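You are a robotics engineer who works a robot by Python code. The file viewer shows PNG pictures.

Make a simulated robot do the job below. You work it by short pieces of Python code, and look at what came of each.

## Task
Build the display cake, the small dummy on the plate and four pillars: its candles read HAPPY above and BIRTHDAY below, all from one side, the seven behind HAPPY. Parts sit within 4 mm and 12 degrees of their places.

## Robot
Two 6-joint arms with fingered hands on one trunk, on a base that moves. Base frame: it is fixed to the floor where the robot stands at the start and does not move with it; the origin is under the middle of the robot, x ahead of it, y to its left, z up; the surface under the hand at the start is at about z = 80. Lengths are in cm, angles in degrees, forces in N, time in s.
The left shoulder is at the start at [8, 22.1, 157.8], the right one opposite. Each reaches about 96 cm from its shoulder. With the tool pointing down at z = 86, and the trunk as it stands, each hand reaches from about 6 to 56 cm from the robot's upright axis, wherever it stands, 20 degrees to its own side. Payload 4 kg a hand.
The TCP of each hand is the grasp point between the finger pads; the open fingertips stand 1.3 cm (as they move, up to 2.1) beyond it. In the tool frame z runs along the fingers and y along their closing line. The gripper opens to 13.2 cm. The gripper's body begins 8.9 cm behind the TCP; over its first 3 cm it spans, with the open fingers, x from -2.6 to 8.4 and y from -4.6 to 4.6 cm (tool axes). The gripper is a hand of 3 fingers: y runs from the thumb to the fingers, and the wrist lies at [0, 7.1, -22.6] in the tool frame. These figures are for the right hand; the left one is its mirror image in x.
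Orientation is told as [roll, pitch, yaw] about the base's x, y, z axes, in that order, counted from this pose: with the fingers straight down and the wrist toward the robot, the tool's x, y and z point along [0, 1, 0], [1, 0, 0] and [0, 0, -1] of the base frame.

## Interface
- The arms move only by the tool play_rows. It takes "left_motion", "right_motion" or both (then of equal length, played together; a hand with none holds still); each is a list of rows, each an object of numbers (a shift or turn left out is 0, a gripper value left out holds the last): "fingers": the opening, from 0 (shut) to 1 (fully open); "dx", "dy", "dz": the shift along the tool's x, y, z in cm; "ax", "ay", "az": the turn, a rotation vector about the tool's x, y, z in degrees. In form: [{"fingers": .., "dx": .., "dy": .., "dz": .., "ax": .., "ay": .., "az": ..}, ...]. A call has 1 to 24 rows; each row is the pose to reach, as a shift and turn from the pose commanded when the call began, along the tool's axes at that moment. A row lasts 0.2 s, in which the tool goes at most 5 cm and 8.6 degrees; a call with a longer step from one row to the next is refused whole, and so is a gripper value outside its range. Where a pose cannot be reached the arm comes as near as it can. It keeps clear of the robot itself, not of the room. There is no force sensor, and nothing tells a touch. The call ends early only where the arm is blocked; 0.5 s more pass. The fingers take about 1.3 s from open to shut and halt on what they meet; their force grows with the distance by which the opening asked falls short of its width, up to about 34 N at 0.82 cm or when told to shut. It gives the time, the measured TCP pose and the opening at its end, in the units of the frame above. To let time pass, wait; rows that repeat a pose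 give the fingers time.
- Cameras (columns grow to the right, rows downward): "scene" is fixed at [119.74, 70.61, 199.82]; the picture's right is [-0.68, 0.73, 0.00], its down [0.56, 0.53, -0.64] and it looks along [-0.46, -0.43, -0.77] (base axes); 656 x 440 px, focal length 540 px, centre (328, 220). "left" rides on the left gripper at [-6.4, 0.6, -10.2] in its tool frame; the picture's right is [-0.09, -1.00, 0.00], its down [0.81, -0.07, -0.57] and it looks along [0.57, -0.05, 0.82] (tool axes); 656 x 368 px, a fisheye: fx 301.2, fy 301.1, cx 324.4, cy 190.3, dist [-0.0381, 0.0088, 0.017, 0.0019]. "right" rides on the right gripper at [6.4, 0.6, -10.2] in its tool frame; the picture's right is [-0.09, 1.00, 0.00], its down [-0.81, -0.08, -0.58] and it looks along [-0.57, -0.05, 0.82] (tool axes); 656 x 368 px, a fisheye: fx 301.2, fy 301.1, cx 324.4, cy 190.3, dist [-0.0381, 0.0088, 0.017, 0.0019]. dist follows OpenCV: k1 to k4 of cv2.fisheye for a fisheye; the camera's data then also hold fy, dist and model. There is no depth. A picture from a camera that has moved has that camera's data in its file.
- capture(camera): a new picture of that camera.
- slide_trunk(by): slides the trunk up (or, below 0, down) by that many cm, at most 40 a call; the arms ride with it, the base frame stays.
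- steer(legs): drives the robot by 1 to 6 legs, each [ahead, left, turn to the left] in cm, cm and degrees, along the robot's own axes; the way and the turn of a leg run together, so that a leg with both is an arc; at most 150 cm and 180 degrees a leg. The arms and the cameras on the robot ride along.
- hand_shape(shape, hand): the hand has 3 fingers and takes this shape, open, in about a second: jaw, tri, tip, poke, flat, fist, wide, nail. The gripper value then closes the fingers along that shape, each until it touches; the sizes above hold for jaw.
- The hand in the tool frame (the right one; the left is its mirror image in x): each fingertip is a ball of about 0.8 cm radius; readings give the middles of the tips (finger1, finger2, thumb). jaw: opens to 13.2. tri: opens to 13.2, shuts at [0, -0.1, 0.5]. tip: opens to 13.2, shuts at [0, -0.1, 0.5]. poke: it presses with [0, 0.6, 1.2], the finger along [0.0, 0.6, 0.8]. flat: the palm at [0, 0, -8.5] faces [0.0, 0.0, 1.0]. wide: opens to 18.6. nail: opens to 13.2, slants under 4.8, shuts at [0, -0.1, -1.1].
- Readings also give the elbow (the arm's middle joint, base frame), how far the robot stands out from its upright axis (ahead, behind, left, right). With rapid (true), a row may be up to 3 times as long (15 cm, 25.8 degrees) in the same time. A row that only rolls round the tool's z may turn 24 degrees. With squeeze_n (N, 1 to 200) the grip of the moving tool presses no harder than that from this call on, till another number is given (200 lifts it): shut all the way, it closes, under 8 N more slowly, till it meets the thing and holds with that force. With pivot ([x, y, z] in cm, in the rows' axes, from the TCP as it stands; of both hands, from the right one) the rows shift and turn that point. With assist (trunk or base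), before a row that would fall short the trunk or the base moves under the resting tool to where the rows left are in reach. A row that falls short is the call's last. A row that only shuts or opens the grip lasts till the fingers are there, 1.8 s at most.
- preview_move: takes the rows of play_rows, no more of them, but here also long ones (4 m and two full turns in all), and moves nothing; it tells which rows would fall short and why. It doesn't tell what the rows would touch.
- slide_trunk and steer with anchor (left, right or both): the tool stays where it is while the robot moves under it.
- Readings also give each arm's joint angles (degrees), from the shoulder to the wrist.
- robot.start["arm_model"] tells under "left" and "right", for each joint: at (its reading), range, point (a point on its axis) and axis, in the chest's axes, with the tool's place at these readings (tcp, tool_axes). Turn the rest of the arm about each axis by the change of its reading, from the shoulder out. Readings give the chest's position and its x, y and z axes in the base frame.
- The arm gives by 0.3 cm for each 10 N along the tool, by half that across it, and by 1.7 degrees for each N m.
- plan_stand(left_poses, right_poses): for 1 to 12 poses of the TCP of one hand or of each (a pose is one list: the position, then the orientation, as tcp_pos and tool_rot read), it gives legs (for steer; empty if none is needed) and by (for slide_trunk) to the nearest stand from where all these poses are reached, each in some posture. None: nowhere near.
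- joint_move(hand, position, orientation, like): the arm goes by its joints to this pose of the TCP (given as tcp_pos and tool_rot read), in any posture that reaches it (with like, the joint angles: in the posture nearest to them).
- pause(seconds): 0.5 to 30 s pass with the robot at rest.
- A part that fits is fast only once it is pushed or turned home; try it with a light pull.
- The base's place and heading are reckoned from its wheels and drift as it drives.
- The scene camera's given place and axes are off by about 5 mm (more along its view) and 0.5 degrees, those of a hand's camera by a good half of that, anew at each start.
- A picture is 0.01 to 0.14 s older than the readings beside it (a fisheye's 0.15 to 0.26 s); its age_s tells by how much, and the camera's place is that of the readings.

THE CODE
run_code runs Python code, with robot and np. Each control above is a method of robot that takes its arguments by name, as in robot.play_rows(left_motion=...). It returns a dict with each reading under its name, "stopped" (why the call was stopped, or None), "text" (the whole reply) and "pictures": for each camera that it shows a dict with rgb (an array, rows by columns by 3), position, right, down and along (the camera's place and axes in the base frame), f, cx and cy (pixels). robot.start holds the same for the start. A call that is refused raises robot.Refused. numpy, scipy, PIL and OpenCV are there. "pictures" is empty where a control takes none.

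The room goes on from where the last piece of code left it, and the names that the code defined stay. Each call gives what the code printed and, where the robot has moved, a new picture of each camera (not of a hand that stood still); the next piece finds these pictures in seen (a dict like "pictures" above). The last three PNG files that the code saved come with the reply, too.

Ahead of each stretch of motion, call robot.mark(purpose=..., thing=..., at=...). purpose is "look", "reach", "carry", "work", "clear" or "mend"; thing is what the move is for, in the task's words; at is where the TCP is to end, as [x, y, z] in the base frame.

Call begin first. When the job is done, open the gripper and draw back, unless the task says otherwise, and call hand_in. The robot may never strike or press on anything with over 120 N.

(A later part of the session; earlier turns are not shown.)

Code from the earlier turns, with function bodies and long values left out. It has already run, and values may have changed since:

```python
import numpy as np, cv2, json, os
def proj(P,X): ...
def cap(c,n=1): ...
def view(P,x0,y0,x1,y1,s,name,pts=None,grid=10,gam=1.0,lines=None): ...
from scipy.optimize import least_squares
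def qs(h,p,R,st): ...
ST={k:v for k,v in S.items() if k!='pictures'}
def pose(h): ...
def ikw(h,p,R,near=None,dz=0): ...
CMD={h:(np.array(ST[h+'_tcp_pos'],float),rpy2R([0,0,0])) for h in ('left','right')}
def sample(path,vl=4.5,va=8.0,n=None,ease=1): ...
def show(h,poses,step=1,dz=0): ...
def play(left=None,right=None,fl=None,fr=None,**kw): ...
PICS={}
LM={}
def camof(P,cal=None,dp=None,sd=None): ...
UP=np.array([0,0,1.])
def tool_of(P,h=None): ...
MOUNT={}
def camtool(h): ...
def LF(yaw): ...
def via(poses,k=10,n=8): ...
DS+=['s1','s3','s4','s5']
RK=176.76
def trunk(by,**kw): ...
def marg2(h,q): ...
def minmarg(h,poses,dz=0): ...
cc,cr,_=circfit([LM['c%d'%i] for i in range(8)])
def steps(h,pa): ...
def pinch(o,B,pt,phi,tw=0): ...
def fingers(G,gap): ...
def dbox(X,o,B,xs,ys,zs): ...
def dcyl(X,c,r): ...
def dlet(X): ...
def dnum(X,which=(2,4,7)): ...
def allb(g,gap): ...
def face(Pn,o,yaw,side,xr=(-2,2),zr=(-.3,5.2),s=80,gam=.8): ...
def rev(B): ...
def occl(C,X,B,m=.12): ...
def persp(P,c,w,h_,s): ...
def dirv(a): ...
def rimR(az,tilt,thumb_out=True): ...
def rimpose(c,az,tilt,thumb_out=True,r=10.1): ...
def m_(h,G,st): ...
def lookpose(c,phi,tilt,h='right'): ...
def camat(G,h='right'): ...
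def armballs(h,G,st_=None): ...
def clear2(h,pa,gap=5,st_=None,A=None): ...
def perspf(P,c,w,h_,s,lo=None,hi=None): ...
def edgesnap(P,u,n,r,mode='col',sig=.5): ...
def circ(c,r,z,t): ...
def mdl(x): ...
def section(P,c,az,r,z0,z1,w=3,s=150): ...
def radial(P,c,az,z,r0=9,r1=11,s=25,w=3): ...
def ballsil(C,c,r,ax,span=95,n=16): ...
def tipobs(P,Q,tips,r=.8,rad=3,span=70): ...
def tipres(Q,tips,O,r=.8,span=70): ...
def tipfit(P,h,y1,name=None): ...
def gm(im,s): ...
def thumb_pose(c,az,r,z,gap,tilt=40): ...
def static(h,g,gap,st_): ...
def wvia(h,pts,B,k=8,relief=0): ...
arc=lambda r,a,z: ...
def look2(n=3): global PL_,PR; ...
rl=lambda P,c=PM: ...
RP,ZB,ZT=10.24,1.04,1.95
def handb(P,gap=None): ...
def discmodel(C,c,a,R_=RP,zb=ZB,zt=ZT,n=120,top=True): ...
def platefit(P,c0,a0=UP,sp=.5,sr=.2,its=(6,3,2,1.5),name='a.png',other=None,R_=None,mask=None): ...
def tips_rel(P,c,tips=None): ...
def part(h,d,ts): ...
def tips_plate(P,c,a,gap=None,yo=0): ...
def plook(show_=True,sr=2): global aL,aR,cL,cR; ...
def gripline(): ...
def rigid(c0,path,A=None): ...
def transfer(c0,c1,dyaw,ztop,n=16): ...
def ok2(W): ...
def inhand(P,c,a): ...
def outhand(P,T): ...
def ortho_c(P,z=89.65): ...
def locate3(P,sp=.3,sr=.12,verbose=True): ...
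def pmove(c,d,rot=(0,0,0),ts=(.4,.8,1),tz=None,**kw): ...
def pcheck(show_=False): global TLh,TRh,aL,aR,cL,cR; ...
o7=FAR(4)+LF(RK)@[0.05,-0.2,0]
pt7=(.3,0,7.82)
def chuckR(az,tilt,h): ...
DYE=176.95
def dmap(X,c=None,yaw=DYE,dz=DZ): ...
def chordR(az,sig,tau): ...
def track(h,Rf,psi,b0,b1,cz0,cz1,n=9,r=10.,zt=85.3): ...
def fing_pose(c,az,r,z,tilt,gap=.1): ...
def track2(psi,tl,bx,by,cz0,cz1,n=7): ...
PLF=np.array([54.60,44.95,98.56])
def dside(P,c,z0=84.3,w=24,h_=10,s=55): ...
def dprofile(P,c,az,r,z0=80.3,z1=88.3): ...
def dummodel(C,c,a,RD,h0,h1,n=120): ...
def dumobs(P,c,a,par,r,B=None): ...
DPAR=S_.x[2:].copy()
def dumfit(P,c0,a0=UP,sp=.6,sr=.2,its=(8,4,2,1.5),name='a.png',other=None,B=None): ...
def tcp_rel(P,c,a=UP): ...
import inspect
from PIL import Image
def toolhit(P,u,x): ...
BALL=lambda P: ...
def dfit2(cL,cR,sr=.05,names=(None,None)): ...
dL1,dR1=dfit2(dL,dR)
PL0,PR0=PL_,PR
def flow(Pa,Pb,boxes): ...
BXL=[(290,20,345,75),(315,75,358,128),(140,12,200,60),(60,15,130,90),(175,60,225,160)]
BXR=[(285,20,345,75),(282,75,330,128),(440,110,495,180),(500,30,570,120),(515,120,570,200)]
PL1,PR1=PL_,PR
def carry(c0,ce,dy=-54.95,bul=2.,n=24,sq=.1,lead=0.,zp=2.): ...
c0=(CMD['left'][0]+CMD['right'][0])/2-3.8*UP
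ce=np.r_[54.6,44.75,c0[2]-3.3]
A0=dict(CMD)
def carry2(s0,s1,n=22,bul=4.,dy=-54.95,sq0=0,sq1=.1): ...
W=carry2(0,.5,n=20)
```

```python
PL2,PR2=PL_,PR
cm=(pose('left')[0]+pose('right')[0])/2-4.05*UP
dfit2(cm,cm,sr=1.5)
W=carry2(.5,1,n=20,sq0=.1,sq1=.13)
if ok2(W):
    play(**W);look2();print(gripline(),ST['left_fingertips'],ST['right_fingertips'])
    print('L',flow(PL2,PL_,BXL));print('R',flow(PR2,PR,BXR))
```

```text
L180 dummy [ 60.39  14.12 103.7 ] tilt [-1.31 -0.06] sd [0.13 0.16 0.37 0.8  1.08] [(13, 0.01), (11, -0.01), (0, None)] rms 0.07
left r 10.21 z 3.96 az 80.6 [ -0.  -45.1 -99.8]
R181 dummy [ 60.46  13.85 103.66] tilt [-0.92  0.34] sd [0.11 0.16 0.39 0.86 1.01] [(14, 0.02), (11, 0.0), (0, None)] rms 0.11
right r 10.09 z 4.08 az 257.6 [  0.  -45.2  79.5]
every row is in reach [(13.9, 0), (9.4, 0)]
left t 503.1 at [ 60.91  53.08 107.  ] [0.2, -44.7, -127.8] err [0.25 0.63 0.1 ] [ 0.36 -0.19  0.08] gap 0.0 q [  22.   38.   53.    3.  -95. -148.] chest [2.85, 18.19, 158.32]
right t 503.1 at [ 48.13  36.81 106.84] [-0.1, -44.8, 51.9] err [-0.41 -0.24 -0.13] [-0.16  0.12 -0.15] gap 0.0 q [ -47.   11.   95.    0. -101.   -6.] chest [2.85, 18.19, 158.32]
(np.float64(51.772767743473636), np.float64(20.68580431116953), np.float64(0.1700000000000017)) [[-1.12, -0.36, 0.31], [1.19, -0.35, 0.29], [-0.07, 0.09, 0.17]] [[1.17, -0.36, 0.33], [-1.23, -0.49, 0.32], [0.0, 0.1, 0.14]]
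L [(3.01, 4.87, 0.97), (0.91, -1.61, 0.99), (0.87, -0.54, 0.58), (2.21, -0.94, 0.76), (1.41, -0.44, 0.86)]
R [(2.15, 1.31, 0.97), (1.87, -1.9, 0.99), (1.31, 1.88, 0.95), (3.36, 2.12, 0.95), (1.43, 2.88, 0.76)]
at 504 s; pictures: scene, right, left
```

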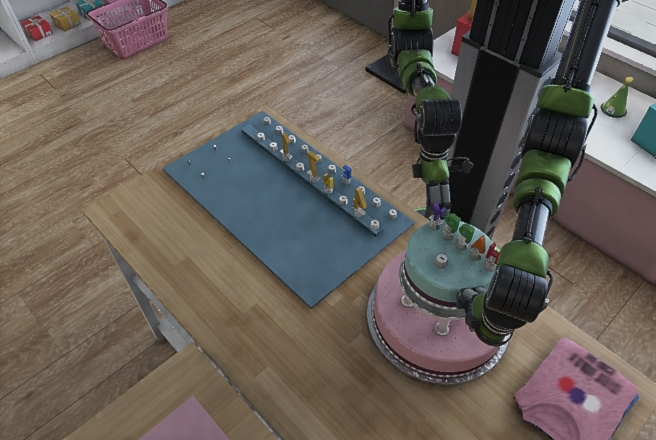

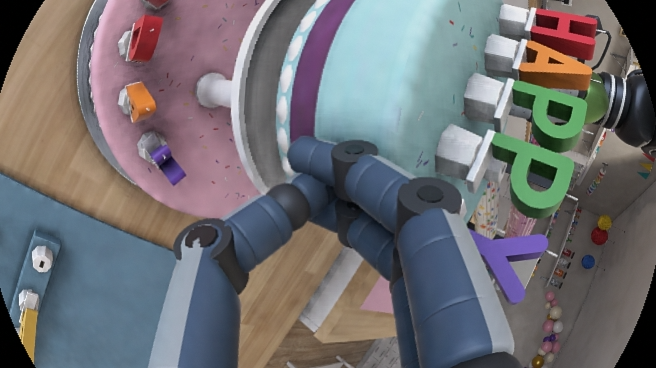

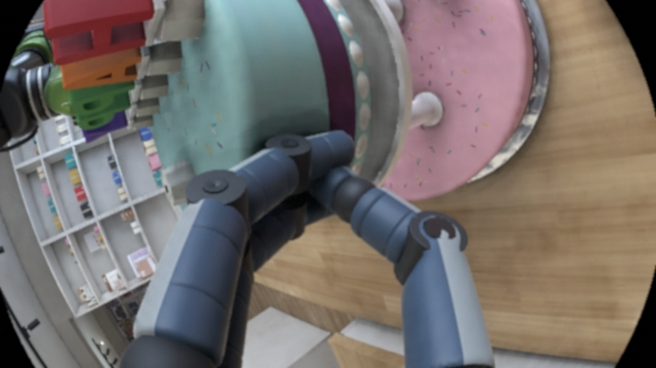

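```python
print(ZT)
for P in (PL_,PR): locate3(P)
cm=(tool_of(PL_)[0]+tool_of(PR)[0])/2-4.05*UP;print(cm,tool_of(PL_)[0],tool_of(PR)[0])
cL,cR=dfit2(cm,cm,sr=.3,names=('a.png','b.png'))
```

```text
1.95
L182 marks 33 rms 0.14 DP [ 0.19  0.05 -0.16  0.04 -0.01 -0.21] sd [0.05 0.05 0.03]
  res R183 m120 [ 0.26 -0.76]
R183 marks 23 rms 0.17 DP [-0.03  0.21 -0.12  0.01  0.01  0.16] sd [0.05 0.05 0.04]
[ 54.62  44.98 102.69] [ 61.04  52.95 106.79] [ 48.19  37.01 106.69]
L182 dummy [ 54.63  45.03 102.75] tilt [-0.1   0.02] sd [0.06 0.06 0.12 0.31 0.29] [(13, -0.02), (11, 0.0), (0, None)] rms 0.09
left r 10.19 z 4.03 az 51.0 [   0.2  -44.7 -128. ]
R183 dummy [ 54.91  45.04 102.21] tilt [-0.06  0.  ] sd [0.06 0.06 0.12 0.3  0.29] [(14, -0.0), (12, -0.0), (0, None)] rms 0.14
right r 10.47 z 4.48 az 230.1 [ -0.1 -44.7  52.2]
at 504 s; pictures: a.png, b.png
```

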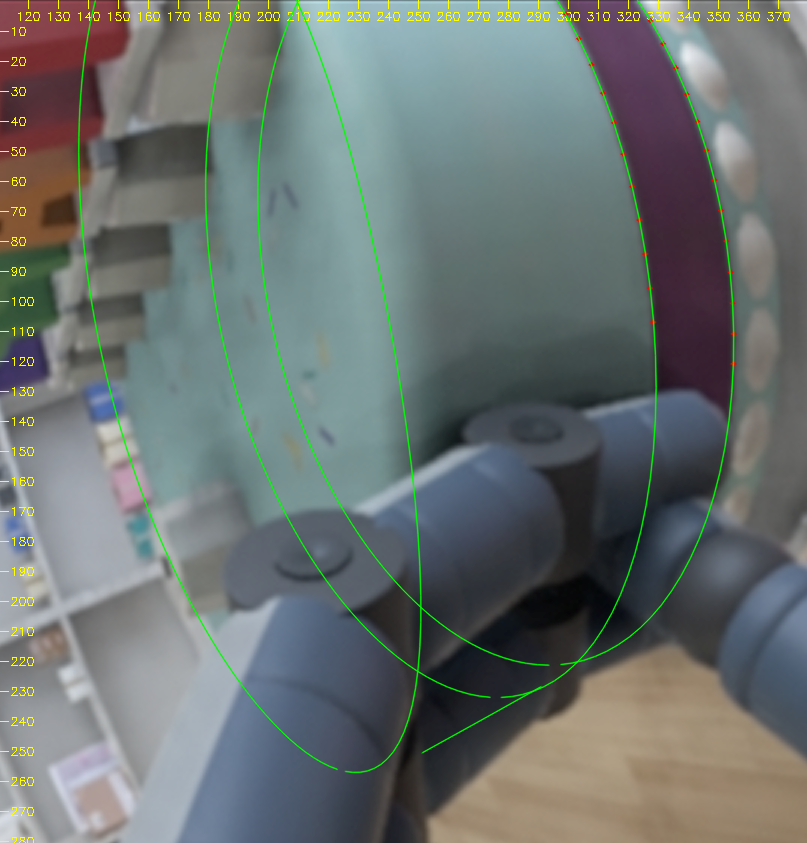

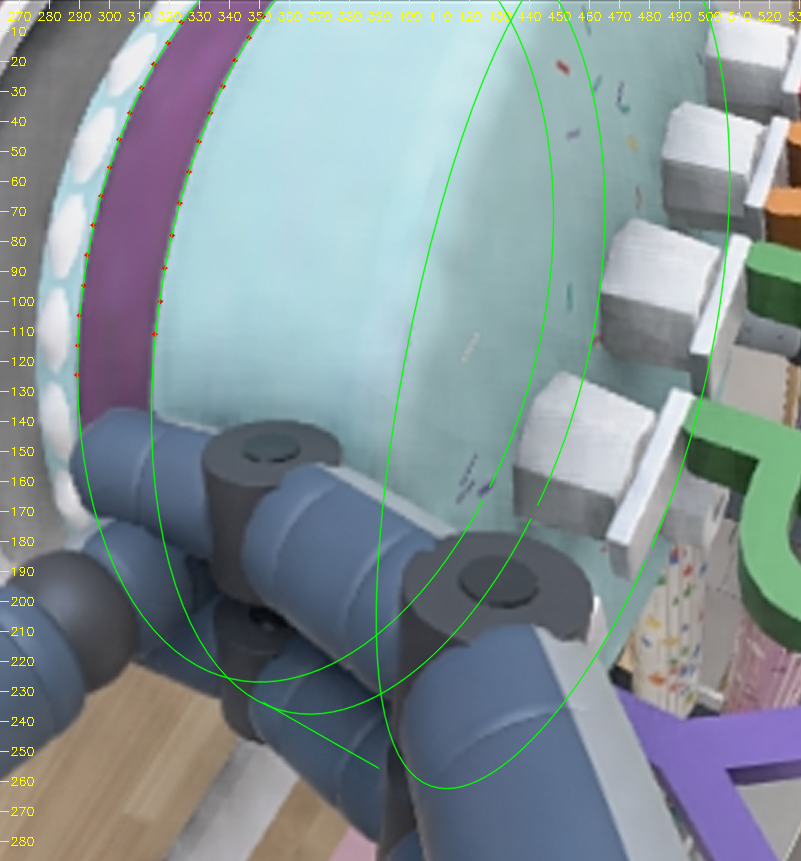

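```python
def gballs(P):
    p,R=tool_of(P);return np.r_[handb(P),[np.r_[p+R@[x,y,z],1.1] for x in (-1.2,0,1.2) for y,z in ((-.3,.25),(.8,-.6),(1.6,-1.4),(2.4,-2.8))]]
def dumjoint(Ps,c0,sr=1.5,rprior=(10.2,.12),verbose=True):
    c0=np.array(c0,float);x=np.zeros(5+len(Ps))
    def T(x): a=UP+np.radians([x[3],x[4],0]);return c0+x[:3],a/np.linalg.norm(a)
    for r in (6,3,2,1.5):
        O=[(camof(P),)+dumobs(P,*T(x),DPAR,r,gballs(P)) for P in Ps]
        def res(x):
            out=[]
            for i,(Q,E_,n,good,K) in enumerate(O):
                e=((E_-proj(Q,dummodel(Q['position'],*T(x),*DPAR)[0]))*n).sum(1)+np.where(K==0,1,-1)*x[5+i];out.append(e[good&(K<2)]/.25)
            c,a=T(x)
            if rprior:
                for P in Ps: X=tool_of(P)[0]-c;out.append([(np.linalg.norm(X-a*(X@a))-rprior[0])/rprior[1]])
            return np.concatenate(out+[x[:3]/1.,x[3:5]/sr,x[5:]/.4])
        S_=least_squares(res,x,loss='soft_l1');x=S_.x
    c,a=T(x);print('joint',c,'tilt',np.degrees(a[:2]).round(2),'bias',x[5:],'sd',np.sqrt(np.diag(np.linalg.inv(S_.jac.T@S_.jac)))[:5],'cost',round(S_.cost,1))
    for P in Ps: tcp_rel(P,c,a)
    return c,a
dumjoint([PL0,PR0],dR1,sr=.1)
cj,aj=dumjoint([PL_,PR],cm);dumjoint([PL_,PR],cm,rprior=None)
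dumB=lambda c:np.array([np.r_[c+dirv(a)*(DPAR[0]-1.2)+UP*z,1.5] for a in range(0,360,8) for z in (.8,2.5,4.5,6.2)]+[np.r_[c+UP*3.5+dirv(a)*4,3.9] for a in range(0,360,45)])
pL=platefit(PL_,PLF,sp=.15,sr=.1,its=(3,2,1.5),other=np.r_[dumB(cj),gballs(PL_)],name='a.png')
pR=platefit(PR,PLF,sp=.15,sr=.1,its=(3,2,1.5),other=np.r_[dumB(cj),gballs(PR)],name='b.png')
```

```text
joint [ 57.72 -16.66  80.66] tilt [ 0.   -0.06] bias [0.01 0.26] sd [0.02 0.02 0.01 0.1  0.12] cost 6.8
left r 10.34 z 3.81 az 107.5 [  0.3 -45.1 -73. ]
right r 10.33 z 4.11 az 285.7 [ -0.1 -45.2 107. ]
joint [ 54.87  44.97 102.6 ] tilt [-1.59 -0.41] bias [-0.1   0.16] sd [0.05 0.06 0.01 0.35 0.38] cost 6.1
left r 10.17 z 3.96 az 52.3 [   0.2  -44.7 -128. ]
right r 10.29 z 4.33 az 230.0 [ -0.1 -44.7  52.2]
joint [ 54.87  44.99 102.6 ] tilt [-1.58 -0.5 ] bias [-0.11  0.18] sd [0.05 0.06 0.01 0.36 0.39] cost 5.7
left r 10.17 z 3.95 az 52.2 [   0.2  -44.7 -128. ]
right r 10.30 z 4.34 az 230.1 [ -0.1 -44.7  52.2]
L182 plate [54.53 44.91 98.53] tilt [0. 0.] sd [0.02 0.06 0.11 0.1  0.1 ] [(20, 0.0), (0, None), (16, 0.01)] rms 0.15
R183 plate [54.53 44.86 98.55] tilt [0. 0.] sd [0.05 0.03 0.11 0.1  0.1 ] [(19, -0.01), (0, None), (19, -0.04)] rms 0.12
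at 504 s; pictures: a.png, b.png
```

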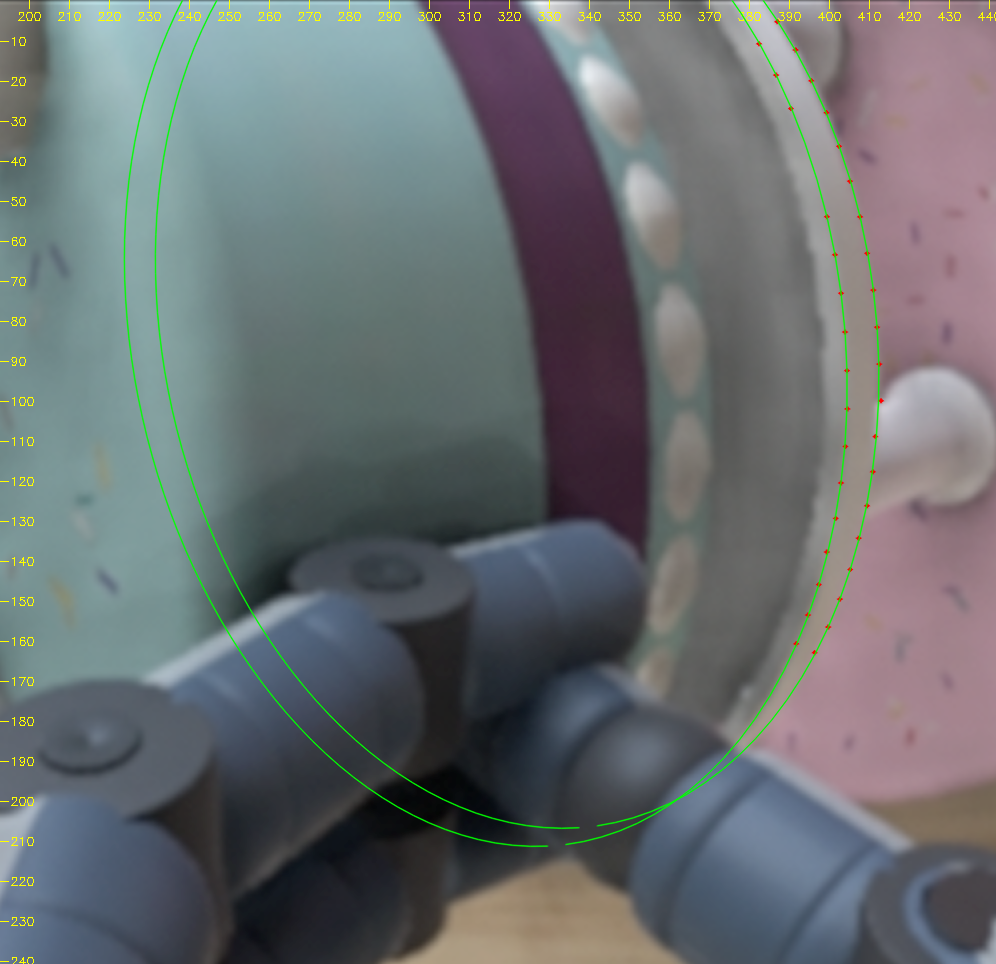

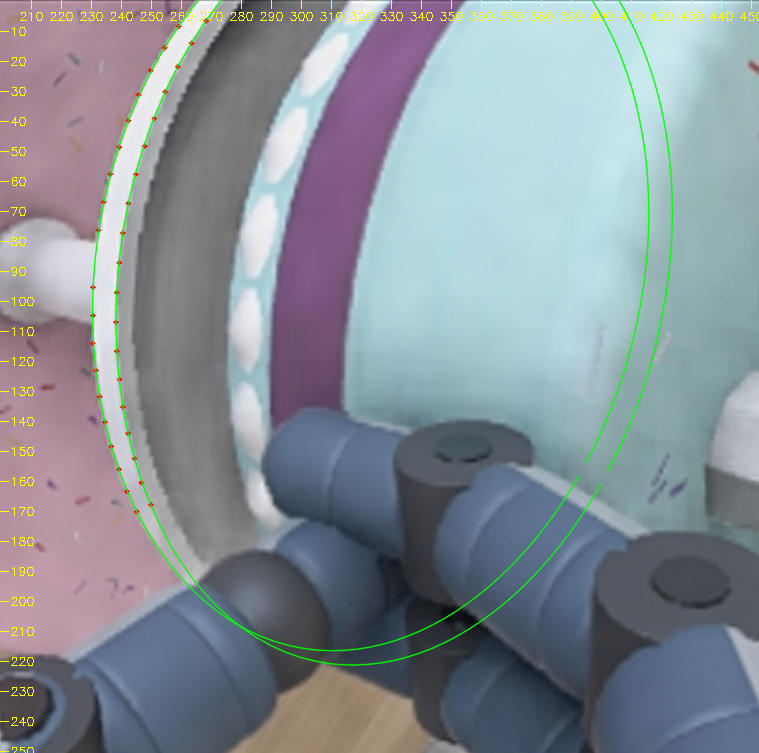

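```python
PCN=np.array([54.54,44.90,99.97])
robot.mark(purpose='carry',thing='small dummy',at=[48.3,36.9,104.2])
pmove(cj,[-.27,-.06,-1.65],rot=(-.3,1.2,0),ts=(.3,.65,.9,1))
PL3,PR3=PL_,PR;look2()
for P in (PL_,PR): locate3(P)
cj,aj=dumjoint([PL_,PR],cj+[-.27,-.06,-1.65])
pL=platefit(PL_,PLF,sp=.15,sr=.1,its=(3,2,1.5),other=np.r_[dumB(cj),gballs(PL_)],name='a.png')
pR=platefit(PR,PLF,sp=.15,sr=.1,its=(3,2,1.5),other=np.r_[dumB(cj),gballs(PR)],name='b.png')
print('L',flow(PL3,PL_,BXL));print('R',flow(PR3,PR,BXR))
view(cap('scene',4),380,200,520,350,7,'c.png')
```

```text
left t 504.8 at [ 60.71  52.78 105.03] [-0.6, -45.6, -127.5] err [ 0.24  0.37 -0.05] [ 0.29 -0.39 -0.19] gap 0.0 q [  22.   39.   48.    3.  -92. -149.] chest [2.84, 18.16, 158.32]
right t 504.8 at [ 47.91  36.81 105.37] [0.8, -43.9, 51.4] err [-0.46 -0.2  -0.13] [-0.17 -0.01 -0.02] gap 0.0 q [ -47.   11.   93.    1. -100.   -6.] chest [2.84, 18.16, 158.32]
L184 marks 36 rms 0.15 DP [ 0.13  0.21 -0.11  0.04  0.01 -0.18] sd [0.04 0.04 0.03]
  res R185 m114 [0.52 0.78]
  res R185 m114 [0.48 0.85]
R185 marks 25 rms 0.19 DP [ 0.01  0.25 -0.08  0.03 -0.01  0.12] sd [0.04 0.05 0.04]
joint [ 54.57  44.8  100.91] tilt [-0.41  0.06] bias [-0.05  0.18] sd [0.05 0.06 0.01 0.32 0.35] cost 3.6
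left r 10.17 z 3.97 az 52.5 [  -0.7  -45.7 -127.6]
right r 10.27 z 4.33 az 230.5 [  0.9 -43.9  51.5]
L184 plate [54.53 44.91 98.56] tilt [-0.  0.] sd [0.03 0.06 0.1  0.1  0.1 ] [(17, 0.02), (0, None), (17, 0.02)] rms 0.11
R185 plate [54.51 44.86 98.6 ] tilt [0.01 0.  ] sd [0.06 0.04 0.11 0.1  0.1 ] [(17, 0.0), (0, None), (17, 0.01)] rms 0.16
L [(-1.19, 0.47, 1.0), (-0.3, 1.2, 0.99), (-0.6, 1.64, 0.98), (-0.16, 1.84, 0.99), (-0.17, 0.79, 0.97)]
R [(-1.13, -0.22, 0.97), (-0.96, 0.79, 0.99), (-0.4, -1.06, 0.98), (-1.12, -1.53, 0.98), (-0.16, -1.33, 0.96)]
at 505 s; pictures: scene, right, left, a.png, b.png, c.png
```

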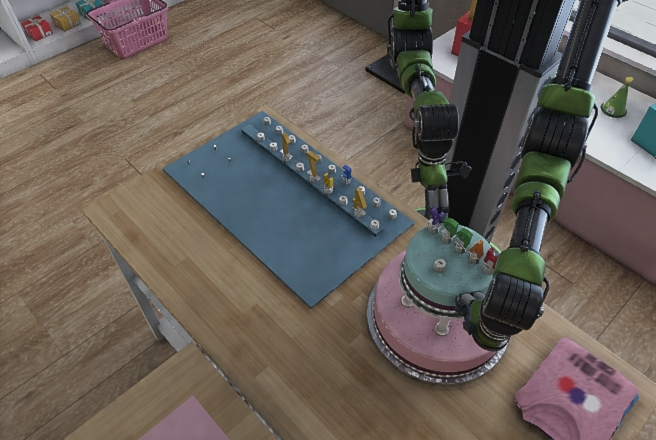

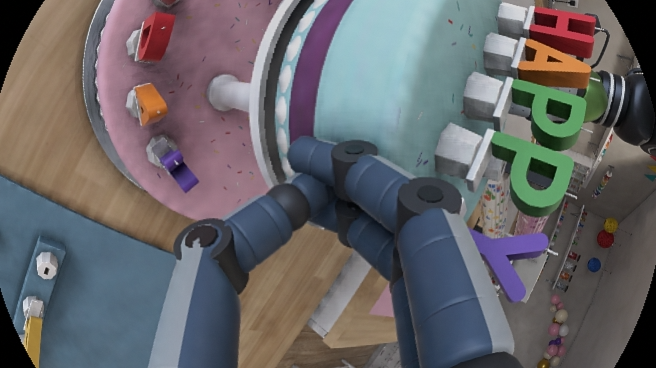

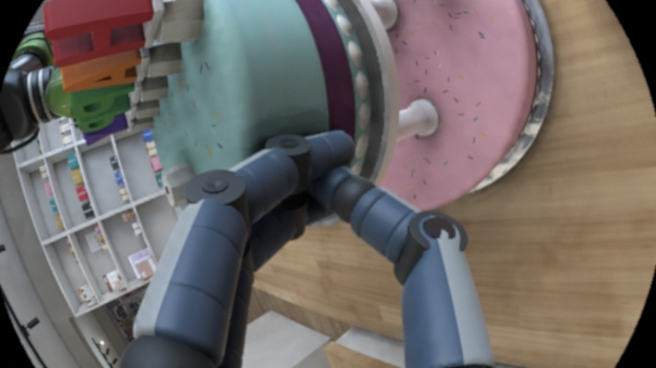

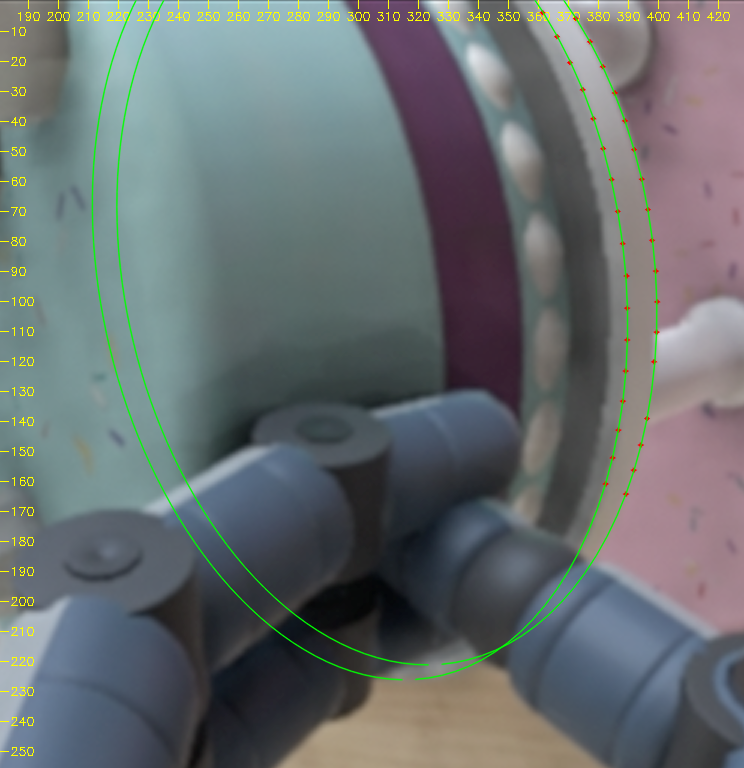

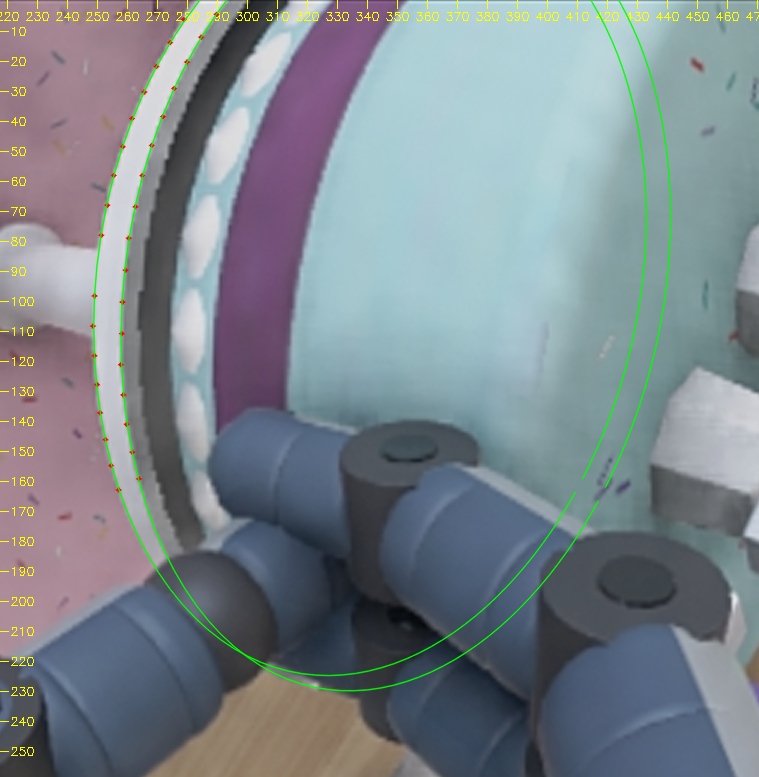

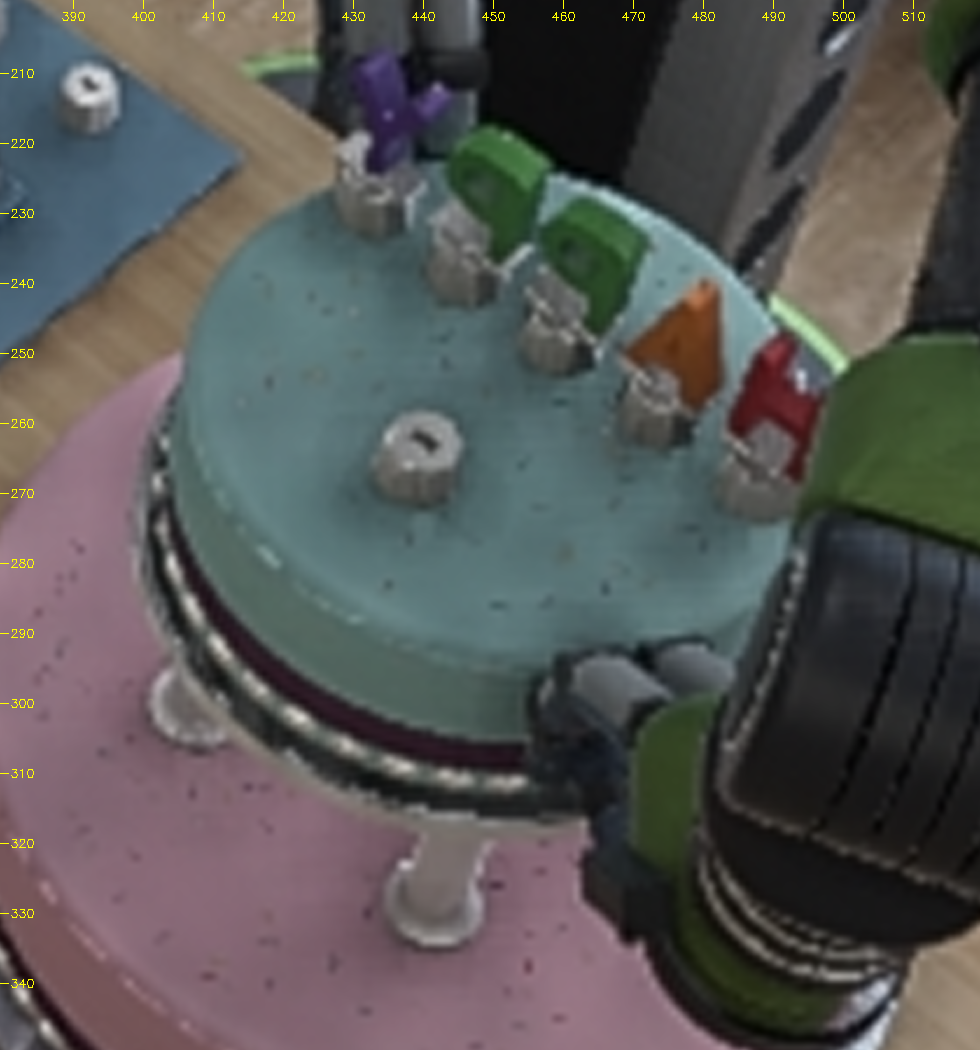

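```python
pmove(cj,[-.03,.07,-1.08],rot=(0,.2,0),ts=(.3,.6,.85,1))
PL3,PR3=PL_,PR;look2()
for P in (PL_,PR): locate3(P)
cj,aj=dumjoint([PL_,PR],cj+[0,.05,-1.])
print('L',flow(PL3,PL_,BXL));print('R',flow(PR3,PR,BXR));print(ST['left_fingertips'],ST['right_fingertips'])
view(PL_,280,0,440,200,5,'a.png',gam=.8);view(PR,220,0,380,200,5,'b.png',gam=.8)
view(cap('scene',4),380,200,520,350,7,'c.png')
```

```text
left t 506.4 at [ 60.89  53.   104.25] [-0.6, -46.3, -127.3] err [0.43 0.52 0.27] [-0.27 -0.17  0.01] gap 0.0 q [  22.   41.   44.    3.  -90. -149.] chest [2.69, 18.2, 158.22]
right t 506.4 at [ 47.78  36.87 104.39] [1.0, -43.9, 51.3] err [-0.57 -0.21 -0.05] [-0.08 -0.1   0.02] gap 0.0 q [-47.  11.  92.   1. -98.  -6.] chest [2.69, 18.2, 158.22]
  res L186 m85 [-0.99  2.34]
L186 marks 34 rms 0.14 DP [ 0.1   0.12 -0.14  0.06 -0.04 -0.22] sd [0.04 0.04 0.03]
R187 marks 26 rms 0.15 DP [ 0.03  0.18 -0.02  0.03  0.02  0.07] sd [0.04 0.05 0.04]
joint [ 54.65  44.95 100.03] tilt [-0.4  -0.28] bias [-0.17  0.31] sd [0.05 0.06 0.01 0.33 0.38] cost 5.7
left r 10.15 z 3.87 az 52.1 [  -0.6  -46.1 -127.5]
right r 10.36 z 4.37 az 230.2 [  1.1 -43.9  51.3]
L [(-0.83, -3.17, 0.99), (0.12, 0.54, 0.98), (-0.47, -1.05, 0.98), (-0.36, -1.01, 0.99), (-0.35, -0.18, 0.96)]
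R [(3.17, -0.59, 0.83), (1.86, -1.66, 0.95), (0.86, 0.71, 0.99), (0.67, 1.7, 0.97), (0.58, 1.02, 0.98)]
[[-1.19, -0.28, 0.3], [1.19, -0.29, 0.27], [-0.02, 0.18, 0.19]] [[1.17, -0.36, 0.33], [-1.25, -0.38, 0.3], [0.0, 0.1, 0.14]]
at 507 s; pictures: scene, right, left, a.png, b.png, c.png
```

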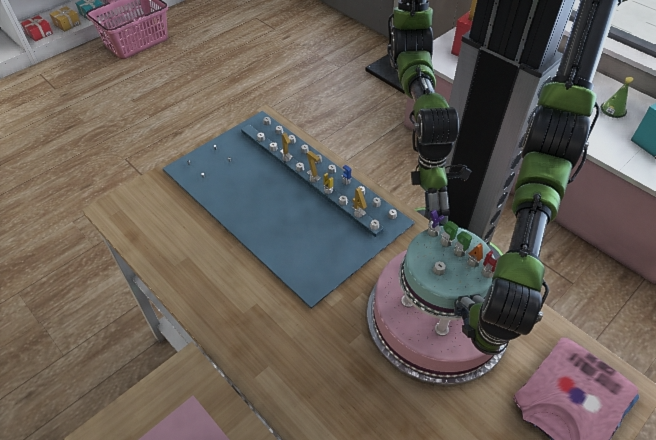

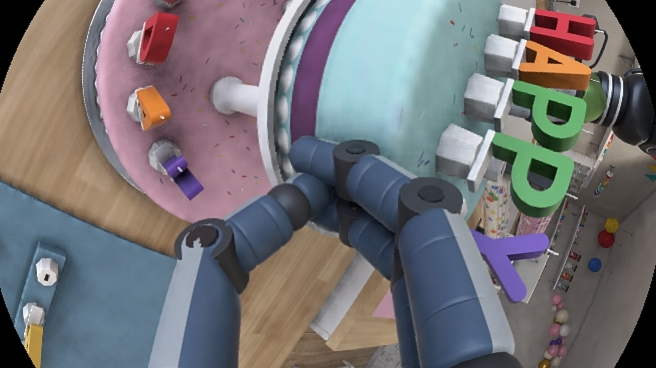

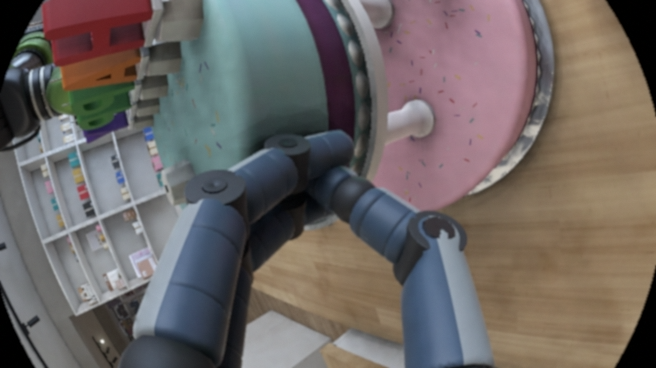

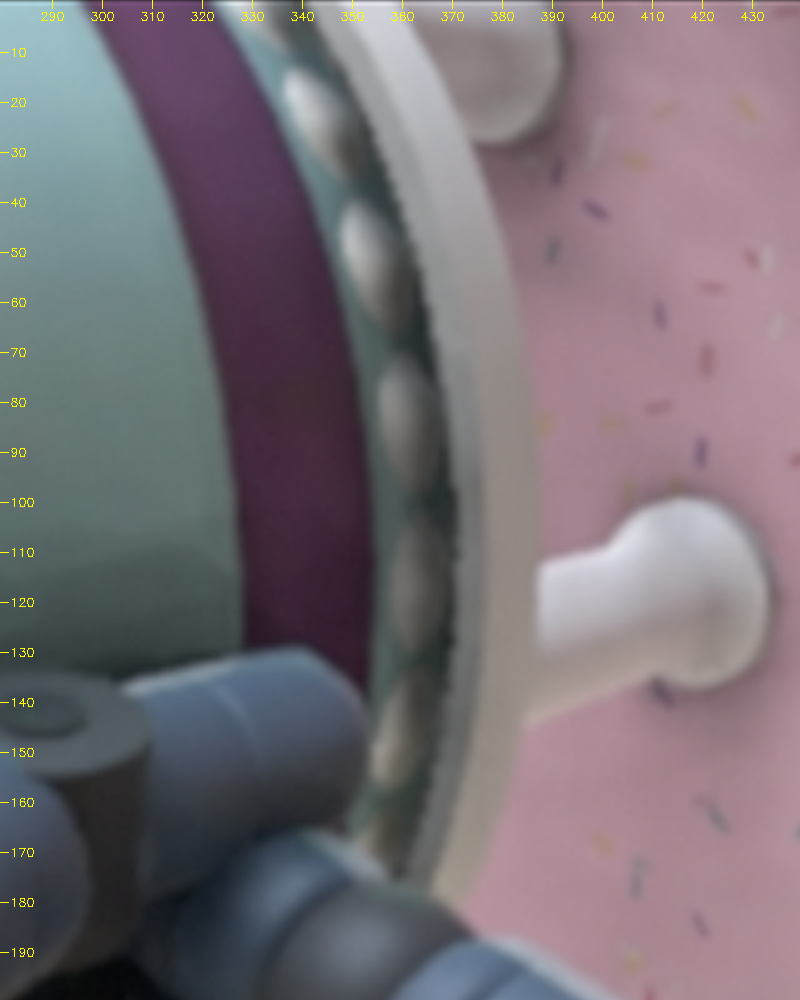

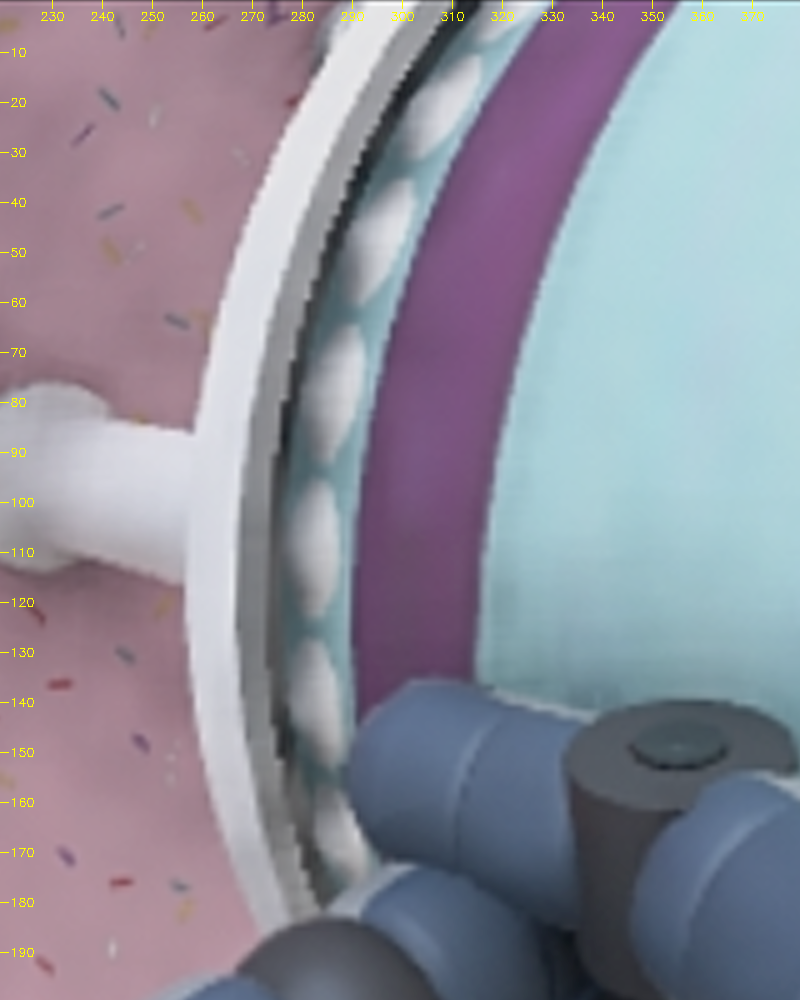

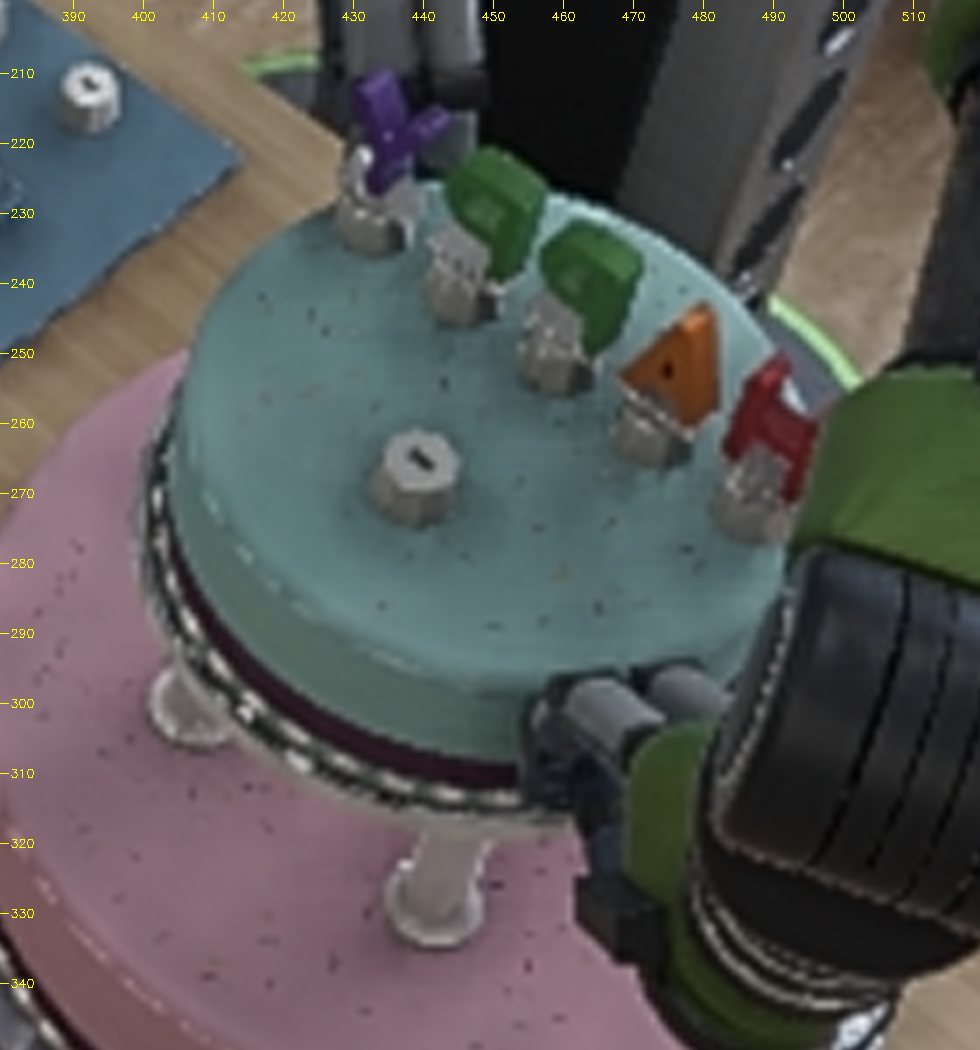

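```python
DCN=np.array([54.65,44.95]);d5e=dmap(LM['d5'],DCN);print('d5e',d5e)
for rv_ in (0,1):
  for tw in (0,28):
    for phi in (-20,-10,0,10,20):
        f=(lambda B:rev(B)) if rv_ else (lambda B:B);pt=np.array(pt7)*([-1,1,1] if rv_ else 1)
        G=pinch(o7,f(LF(RK)),pt,phi,tw);E=pinch(d5e,f(LF(DYE)),pt,phi,tw);o=[]
        for g in (G,(G[0]+UP*5,G[1]),E,(E[0]+UP*4,E[1])):
            q=ikw('right',*g);o.append(None if q is None else (round(float(marg2('right',q))),int(q[5])))
        print(rv_,tw,phi,o,'cam',(E[0]+E[1]@MOUNT['right'][0]).round(1))
cand=[]
for n,P in PICS.items():
    if P['cam']=='scene': continue
    Q=camof(P);X=o7+UP*4.5;d=X-Q['position'];u=proj(Q,X)
    if d@Q['along']>0 and 40<u[0]<616 and 40<u[1]<330 and np.linalg.norm(d)<40: cand.append((round(float(np.linalg.norm(d)/abs(d[0]/np.linalg.norm(d))),1),n,round(float(np.linalg.norm(d)),1)))
print(sorted(cand)[:12])
```

```text
d5e [ 58.65  44.73 108.74]
0 0 -20 [(9, -162), (4, -167), None, None] cam [ 57.9  42.1 128.7]
0 0 -10 [(-4, -176), (-6, -178), (11, -126), (14, -130)] cam [ 57.7  40.  128.1]
0 0 0 [(3, 169), (1, 170), (19, -127), (21, -130)] cam [ 57.6  38.1 127.2]
0 0 10 [(10, 157), (8, 161), (25, -126), (26, -128)] cam [ 57.5  36.3 125.9]
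0 0 20 [(14, 149), (12, 154), (28, -124), (30, -126)] cam [ 57.5  34.8 124.4]
0 28 -20 [(40, -123), (40, -130), None, None] cam [ 55.3  43.7 128.2]
0 28 -10 [(41, -130), (35, -136), None, None] cam [ 55.2  41.7 127.9]
0 28 0 [(31, -141), (27, -145), (9, -98), (12, -102)] cam [ 55.1  39.8 127.2]
0 28 10 [(18, -153), (17, -154), (18, -100), (20, -103)] cam [ 55.   38.  126.2]
0 28 20 [(6, -165), (8, -164), (24, -99), (25, -101)] cam [ 54.9  36.5 124.9]
1 0 -20 [(-12, -21), (-21, -20), (5, 37), (1, 43)] cam [ 59.4  46.8 128.7]
1 0 -10 [(-12, -13), (-20, -13), None, None] cam [ 59.5  48.8 128.1]
1 0 0 [(-11, -5), (-20, -6), None, None] cam [ 59.6  50.8 127.2]
1 0 10 [(-11, 2), (-19, 0), None, None] cam [ 59.7  52.5 125.9]
1 0 20 [(-11, 10), (-20, 7), None, None] cam [ 59.8  54.  124.4]
1 28 -20 [(-14, 6), (-22, 11), (14, 66), (10, 72)] cam [ 62.   45.1 128.2]
1 28 -10 [(-12, 13), (-20, 17), (9, 70), (9, 75)] cam [ 62.1  47.1 127.9]
1 28 0 [(-9, 21), (-18, 23), None, (2, 74)] cam [ 62.2  49.1 127.2]
1 28 10 [(-8, 28), (-16, 30), None, None] cam [ 62.3  50.8 126.2]
1 28 20 [(-6, 36), (-15, 36), None, None] cam [ 62.4  52.4 124.9]
[(17.7, 'R37', 12.2), (29.7, 'R36', 16.4), (33.5, 'R15', 23.5), (35.1, 'R14', 23.9), (37.2, 'R24', 25.4), (38.3, 'R9', 29.9), (38.4, 'R23', 25.9), (39.0, 'R13', 24.9), (39.5, 'R12', 25.0), (39.5, 'R8', 30.4), (40.5, 'R96', 19.3), (40.5, 'R97', 19.3)]
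at 507 s; pictures: none, as the robot has not moved
```

```python
ims=[]
for n in ('R37','R36','R15','R14'):
    side=1 if (camof(PICS[n])['position']-o7)@LF(RK)[:,1]>0 else -1
    ims.append(face(n,o7,RK,side,xr=(-3,3),zr=(-.5,9),s=55));print(n,side,camof(PICS[n])['position'])
Image.fromarray(np.hstack(ims)).save('a.png')
G7=pinch(o7,LF(RK),pt7,8,28);E7=pinch(d5e,LF(DYE),pt7,8,28)
RB=np.r_[armballs('right',E7),allb(E7,1.2),armballs('right',(E7[0]+UP*5,E7[1]))]
Ql=camtool('left');cD=np.r_[DCN,100.]
def camat(G):
    Q=dict(Ql)
    Q['position']=G[0]+G[1]@Ql['position']
    for k in ('right','down','along'): Q[k]=G[1]@Ql[k]
    return Q
for az in (60,70,80):
  for r in (13,15,17):
    for dh in (-15,0):
        G=(cD+dirv(az)*r+UP*4.6,rimR(az+dh,45));q=ikw('left',*G)
        if q is None: continue
        Q=camat(G);gm=(G[0],G[1]*[-1,1,1]);B=fingers(gm,0.);Bo=fingers(gm,4.)
        LB=np.r_[armballs('left',G),allb(gm,.5)];dd=(np.linalg.norm(LB[:,None,:3]-RB[None,:,:3],axis=2)-LB[:,None,3]-RB[None,:,3]).min()
        X=np.array([d5e,d5e+UP*3,d5e+UP*8])
        print(az,r,dh,round(float(marg2('left',q))),q.round(0),'uv',proj(Q,X).round(0).ravel(),'occ',occl(Q['position'],X,B,.5)*1,occl(Q['position'],X,Bo,.5)*1,'cam',(Q['position']-d5e).round(1),'gap',dd.round(1))
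```

```text
R37 -1 [ 32.65 -16.23  93.44]
R36 -1 [ 32.1  -16.64  99.8 ]
R15 1 [ 57.64 -19.69 101.37]
R14 1 [ 57.45 -19.72 102.34]
60 13 -15 7 [  23.   48.   31.    2.  -84. -158.] uv [172. 211. 135. 228.  73. 257.] occ [1 1 0] [1 1 0] cam [ 2.7 21.1  3.7] gap 0.2
60 13 0 11 [  25.   43.   41.    3.  -87. -145.] uv [158. 169. 119. 185.  54. 213.] occ [0 0 0] [1 1 0] cam [ 0.2 20.8  3.7] gap 3.2
60 15 0 5 [  26.   49.   29.    3.  -82. -146.] uv [151. 158. 114. 172.  53. 198.] occ [0 0 0] [1 0 0] cam [ 1.2 22.6  3.7] gap 1.6
70 13 -15 14 [  26.   40.   46.    2.  -90. -151.] uv [171. 212. 135. 228.  75. 256.] occ [1 1 0] [1 1 0] cam [-1.  22.   3.7] gap 4.6
70 13 0 17 [  28.   36.   53.    3.  -93. -138.] uv [156. 169. 118. 184.  55. 211.] occ [0 0 0] [1 1 0] cam [-3.4 21.3  3.7] gap 7.2
70 15 -15 10 [  27.   44.   38.    2.  -86. -152.] uv [164. 204. 130. 219.  74. 244.] occ [1 1 0] [1 1 0] cam [-0.3 23.8  3.7] gap 3.6
70 15 0 14 [  30.   39.   47.    3.  -90. -139.] uv [149. 158. 114. 171.  55. 196.] occ [0 0 0] [1 0 0] cam [-2.7 23.1  3.7] gap 6.3
70 17 -15 4 [  29.   51.   25.    2.  -81. -153.] uv [158. 197. 126. 211.  74. 234.] occ [1 0 0] [1 1 0] cam [ 0.4 25.7  3.7] gap 2.5
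70 17 0 10 [  31.   44.   38.    3.  -86. -140.] uv [143. 148. 110. 161.  54. 183.] occ [0 0 0] [0 0 0] cam [-2.1 25.   3.7] gap 5.4
80 13 -15 19 [  29.   33.   57.    3.  -95. -143.] uv [169. 211. 134. 226.  75. 254.] occ [1 1 0] [1 1 0] cam [-4.8 22.2  3.7] gap 8.2
80 13 0 19 [  31.   30.   64.    4.  -96. -130.] uv [154. 166. 117. 181.  56. 208.] occ [0 0 0] [1 1 0] cam [-7.1 21.   3.7] gap 10.0
80 15 -15 17 [  31.   36.   52.    3.  -93. -145.] uv [162. 203. 129. 217.  75. 242.] occ [1 1 0] [1 1 0] cam [-4.5 24.1  3.7] gap 7.9
80 15 0 20 [  33.   32.   59.    4.  -95. -132.] uv [147. 156. 113. 169.  55. 193.] occ [0 0 0] [0 0 0] cam [-6.7 23.   3.7] gap 10.3
80 17 -15 14 [  32.   40.   46.    3.  -90. -146.] uv [156. 197. 126. 210.  75. 233.] occ [1 0 0] [1 1 0] cam [-4.1 26.1  3.7] gap 7.4
80 17 0 18 [  34.   35.   54.    4.  -93. -133.] uv [141. 147. 109. 159.  55. 181.] occ [0 0 0] [0 0 0] cam [-6.4 25.   3.7] gap 9.8
at 507 s; pictures: a.png
```

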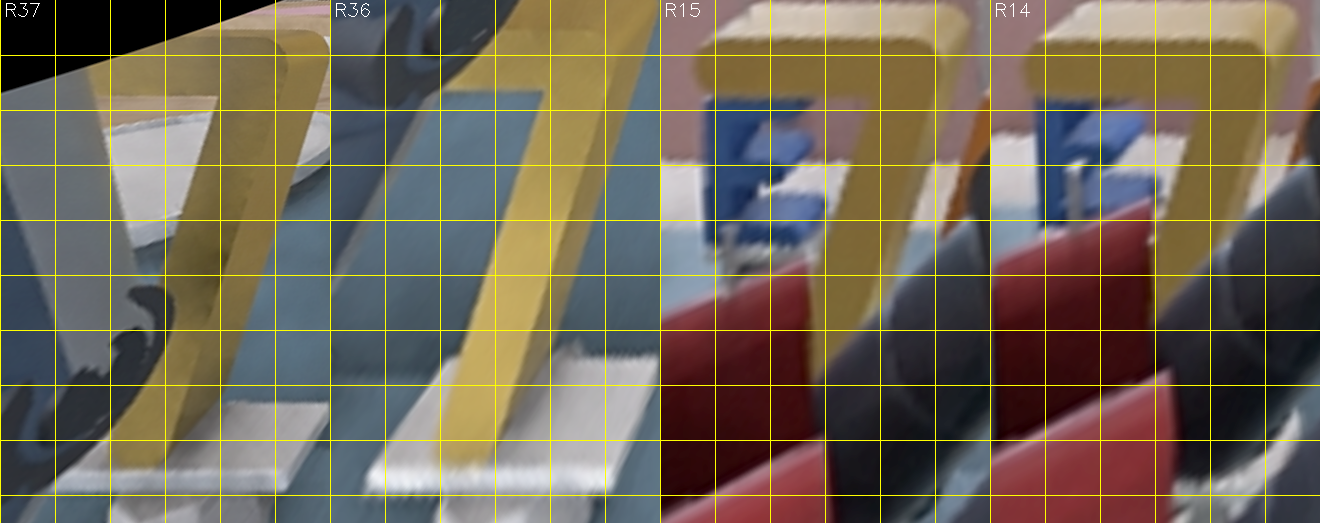

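```python
DOLD={k:LM[k].copy() for k in ['d%d'%i for i in range(6)]+list(DS)}
for k in DOLD: LM[k]=dmap(DOLD[k],DCN,DYE,19.25)
def dworld(X,skip=()):
    o={'cakeL':dlet(X),'dumL':min(dbox(X,LM['d%d'%i],LF(DYE),(-1.6,1.6),(-.7,.7),(0,5.1)) for i in range(5)),'num':dnum(X,NUMS),'dummy':dcyl(X,np.r_[DCN,107.1],9.31),'plate':dcyl(X,np.r_[PCN[:2],100.5],10.2),'cake':dcyl(X,np.r_[cc[:2],89.65],16),'peg':99}
    return o
NUMS=(2,4,7)
A0=dict(CMD)
rel={h:[(A0[h][0]+dirv(a)*d+UP*z,A0[h][1]) for d,z in ((.3,0),(.7,0),(1.3,.05),(2.2,.2))] for h,a in (('left',52),('right',232))}
GL=(cD+dirv(78)*15.5+UP*4.6,rimR(78,45))
H7=(G7[0]+UP*4.2,G7[1])
try:
    CMD['right']=rel['right'][-1];pr=sample(wvia('right',[CMD['right'][0]+dirv(232)*5+UP*1,[40.5,20,105],[40.5,0,101]],H7,k=8))
finally: CMD['right']=A0['right']
pl_=sample(via([rel['left'][-1],(cD+dirv(62)*14+UP*4.5,rimR(62,45)),GL],k=4),vl=2,va=4)
WR=rel['right']+pr;WL=rel['left']+pl_
print(len(WR),len(WL),steps('right',WR),steps('left',WL))
clear2('right',WR[4:],3,A=WR[3]);clear2('left',WL[4:],3,A=WL[3]);show('right',WR,3)
n=len(WR);ok2({'left':WL+[WL[-1]]*(n-len(WL)),'right':WR})
```

```text
19 12 (np.float64(3.9170663922446987), np.float64(7.780171976605897)) (np.float64(1.1796433400586843), np.float64(3.68801792339179))
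right {'cakeL': (5.7, 0), 'dumL': (1.7, 0), 'num': (2.4, 14), 'dummy': (0.9, 0), 'plate': (3.9, 0), 'cake': (12.4, 0), 'table': (14.5, 14), 'rack': (6.8, 14)}
left {'cakeL': (10.4, 7), 'dumL': (5.2, 6), 'num': (45.0, 0), 'dummy': (-0.1, 0), 'plate': (2.8, 0), 'cake': (11.8, 0), 'table': (20.7, 0), 'rack': (44.2, 0)}
0 [ 48.17  36.85 104.44] [  1. -44.  51.] (array([-46.,  12.,  90.,   1., -98.,  -6.]), np.float64(17.0))
3 [ 47.    35.35 104.64] [  1. -44.  51.] (array([-46.,   9.,  94.,   1., -99.,  -7.]), np.float64(15.7))
6 [ 43.28  29.24 105.51] [ -9. -49.  76.] (array([-40.,  -4., 109.,  -0., -93., -30.]), np.float64(22.0))
9 [ 40.57  18.99 104.77] [-25. -43. 107.] (array([-27., -17., 119.,  -3., -83., -64.]), np.float64(28.2))
12 [ 40.5    7.91 102.58] [-28. -27. 125.] (array([-10., -22., 121.,  -5., -73., -99.]), np.float64(26.0))
15 [ 40.67  -1.61 100.16] [-20. -11. 138.] (array([   2.,  -23.,  119.,   -8.,  -64., -130.]), np.float64(27.7))
18 [41.35 -8.63 96.65] [ -7.  -4. 149.] (array([   8.,  -19.,  112.,   -9.,  -57., -153.]), np.float64(19.3))
every row is in reach [(6.1, 3), (15.7, 3)]
at 507 s; pictures: scene
```

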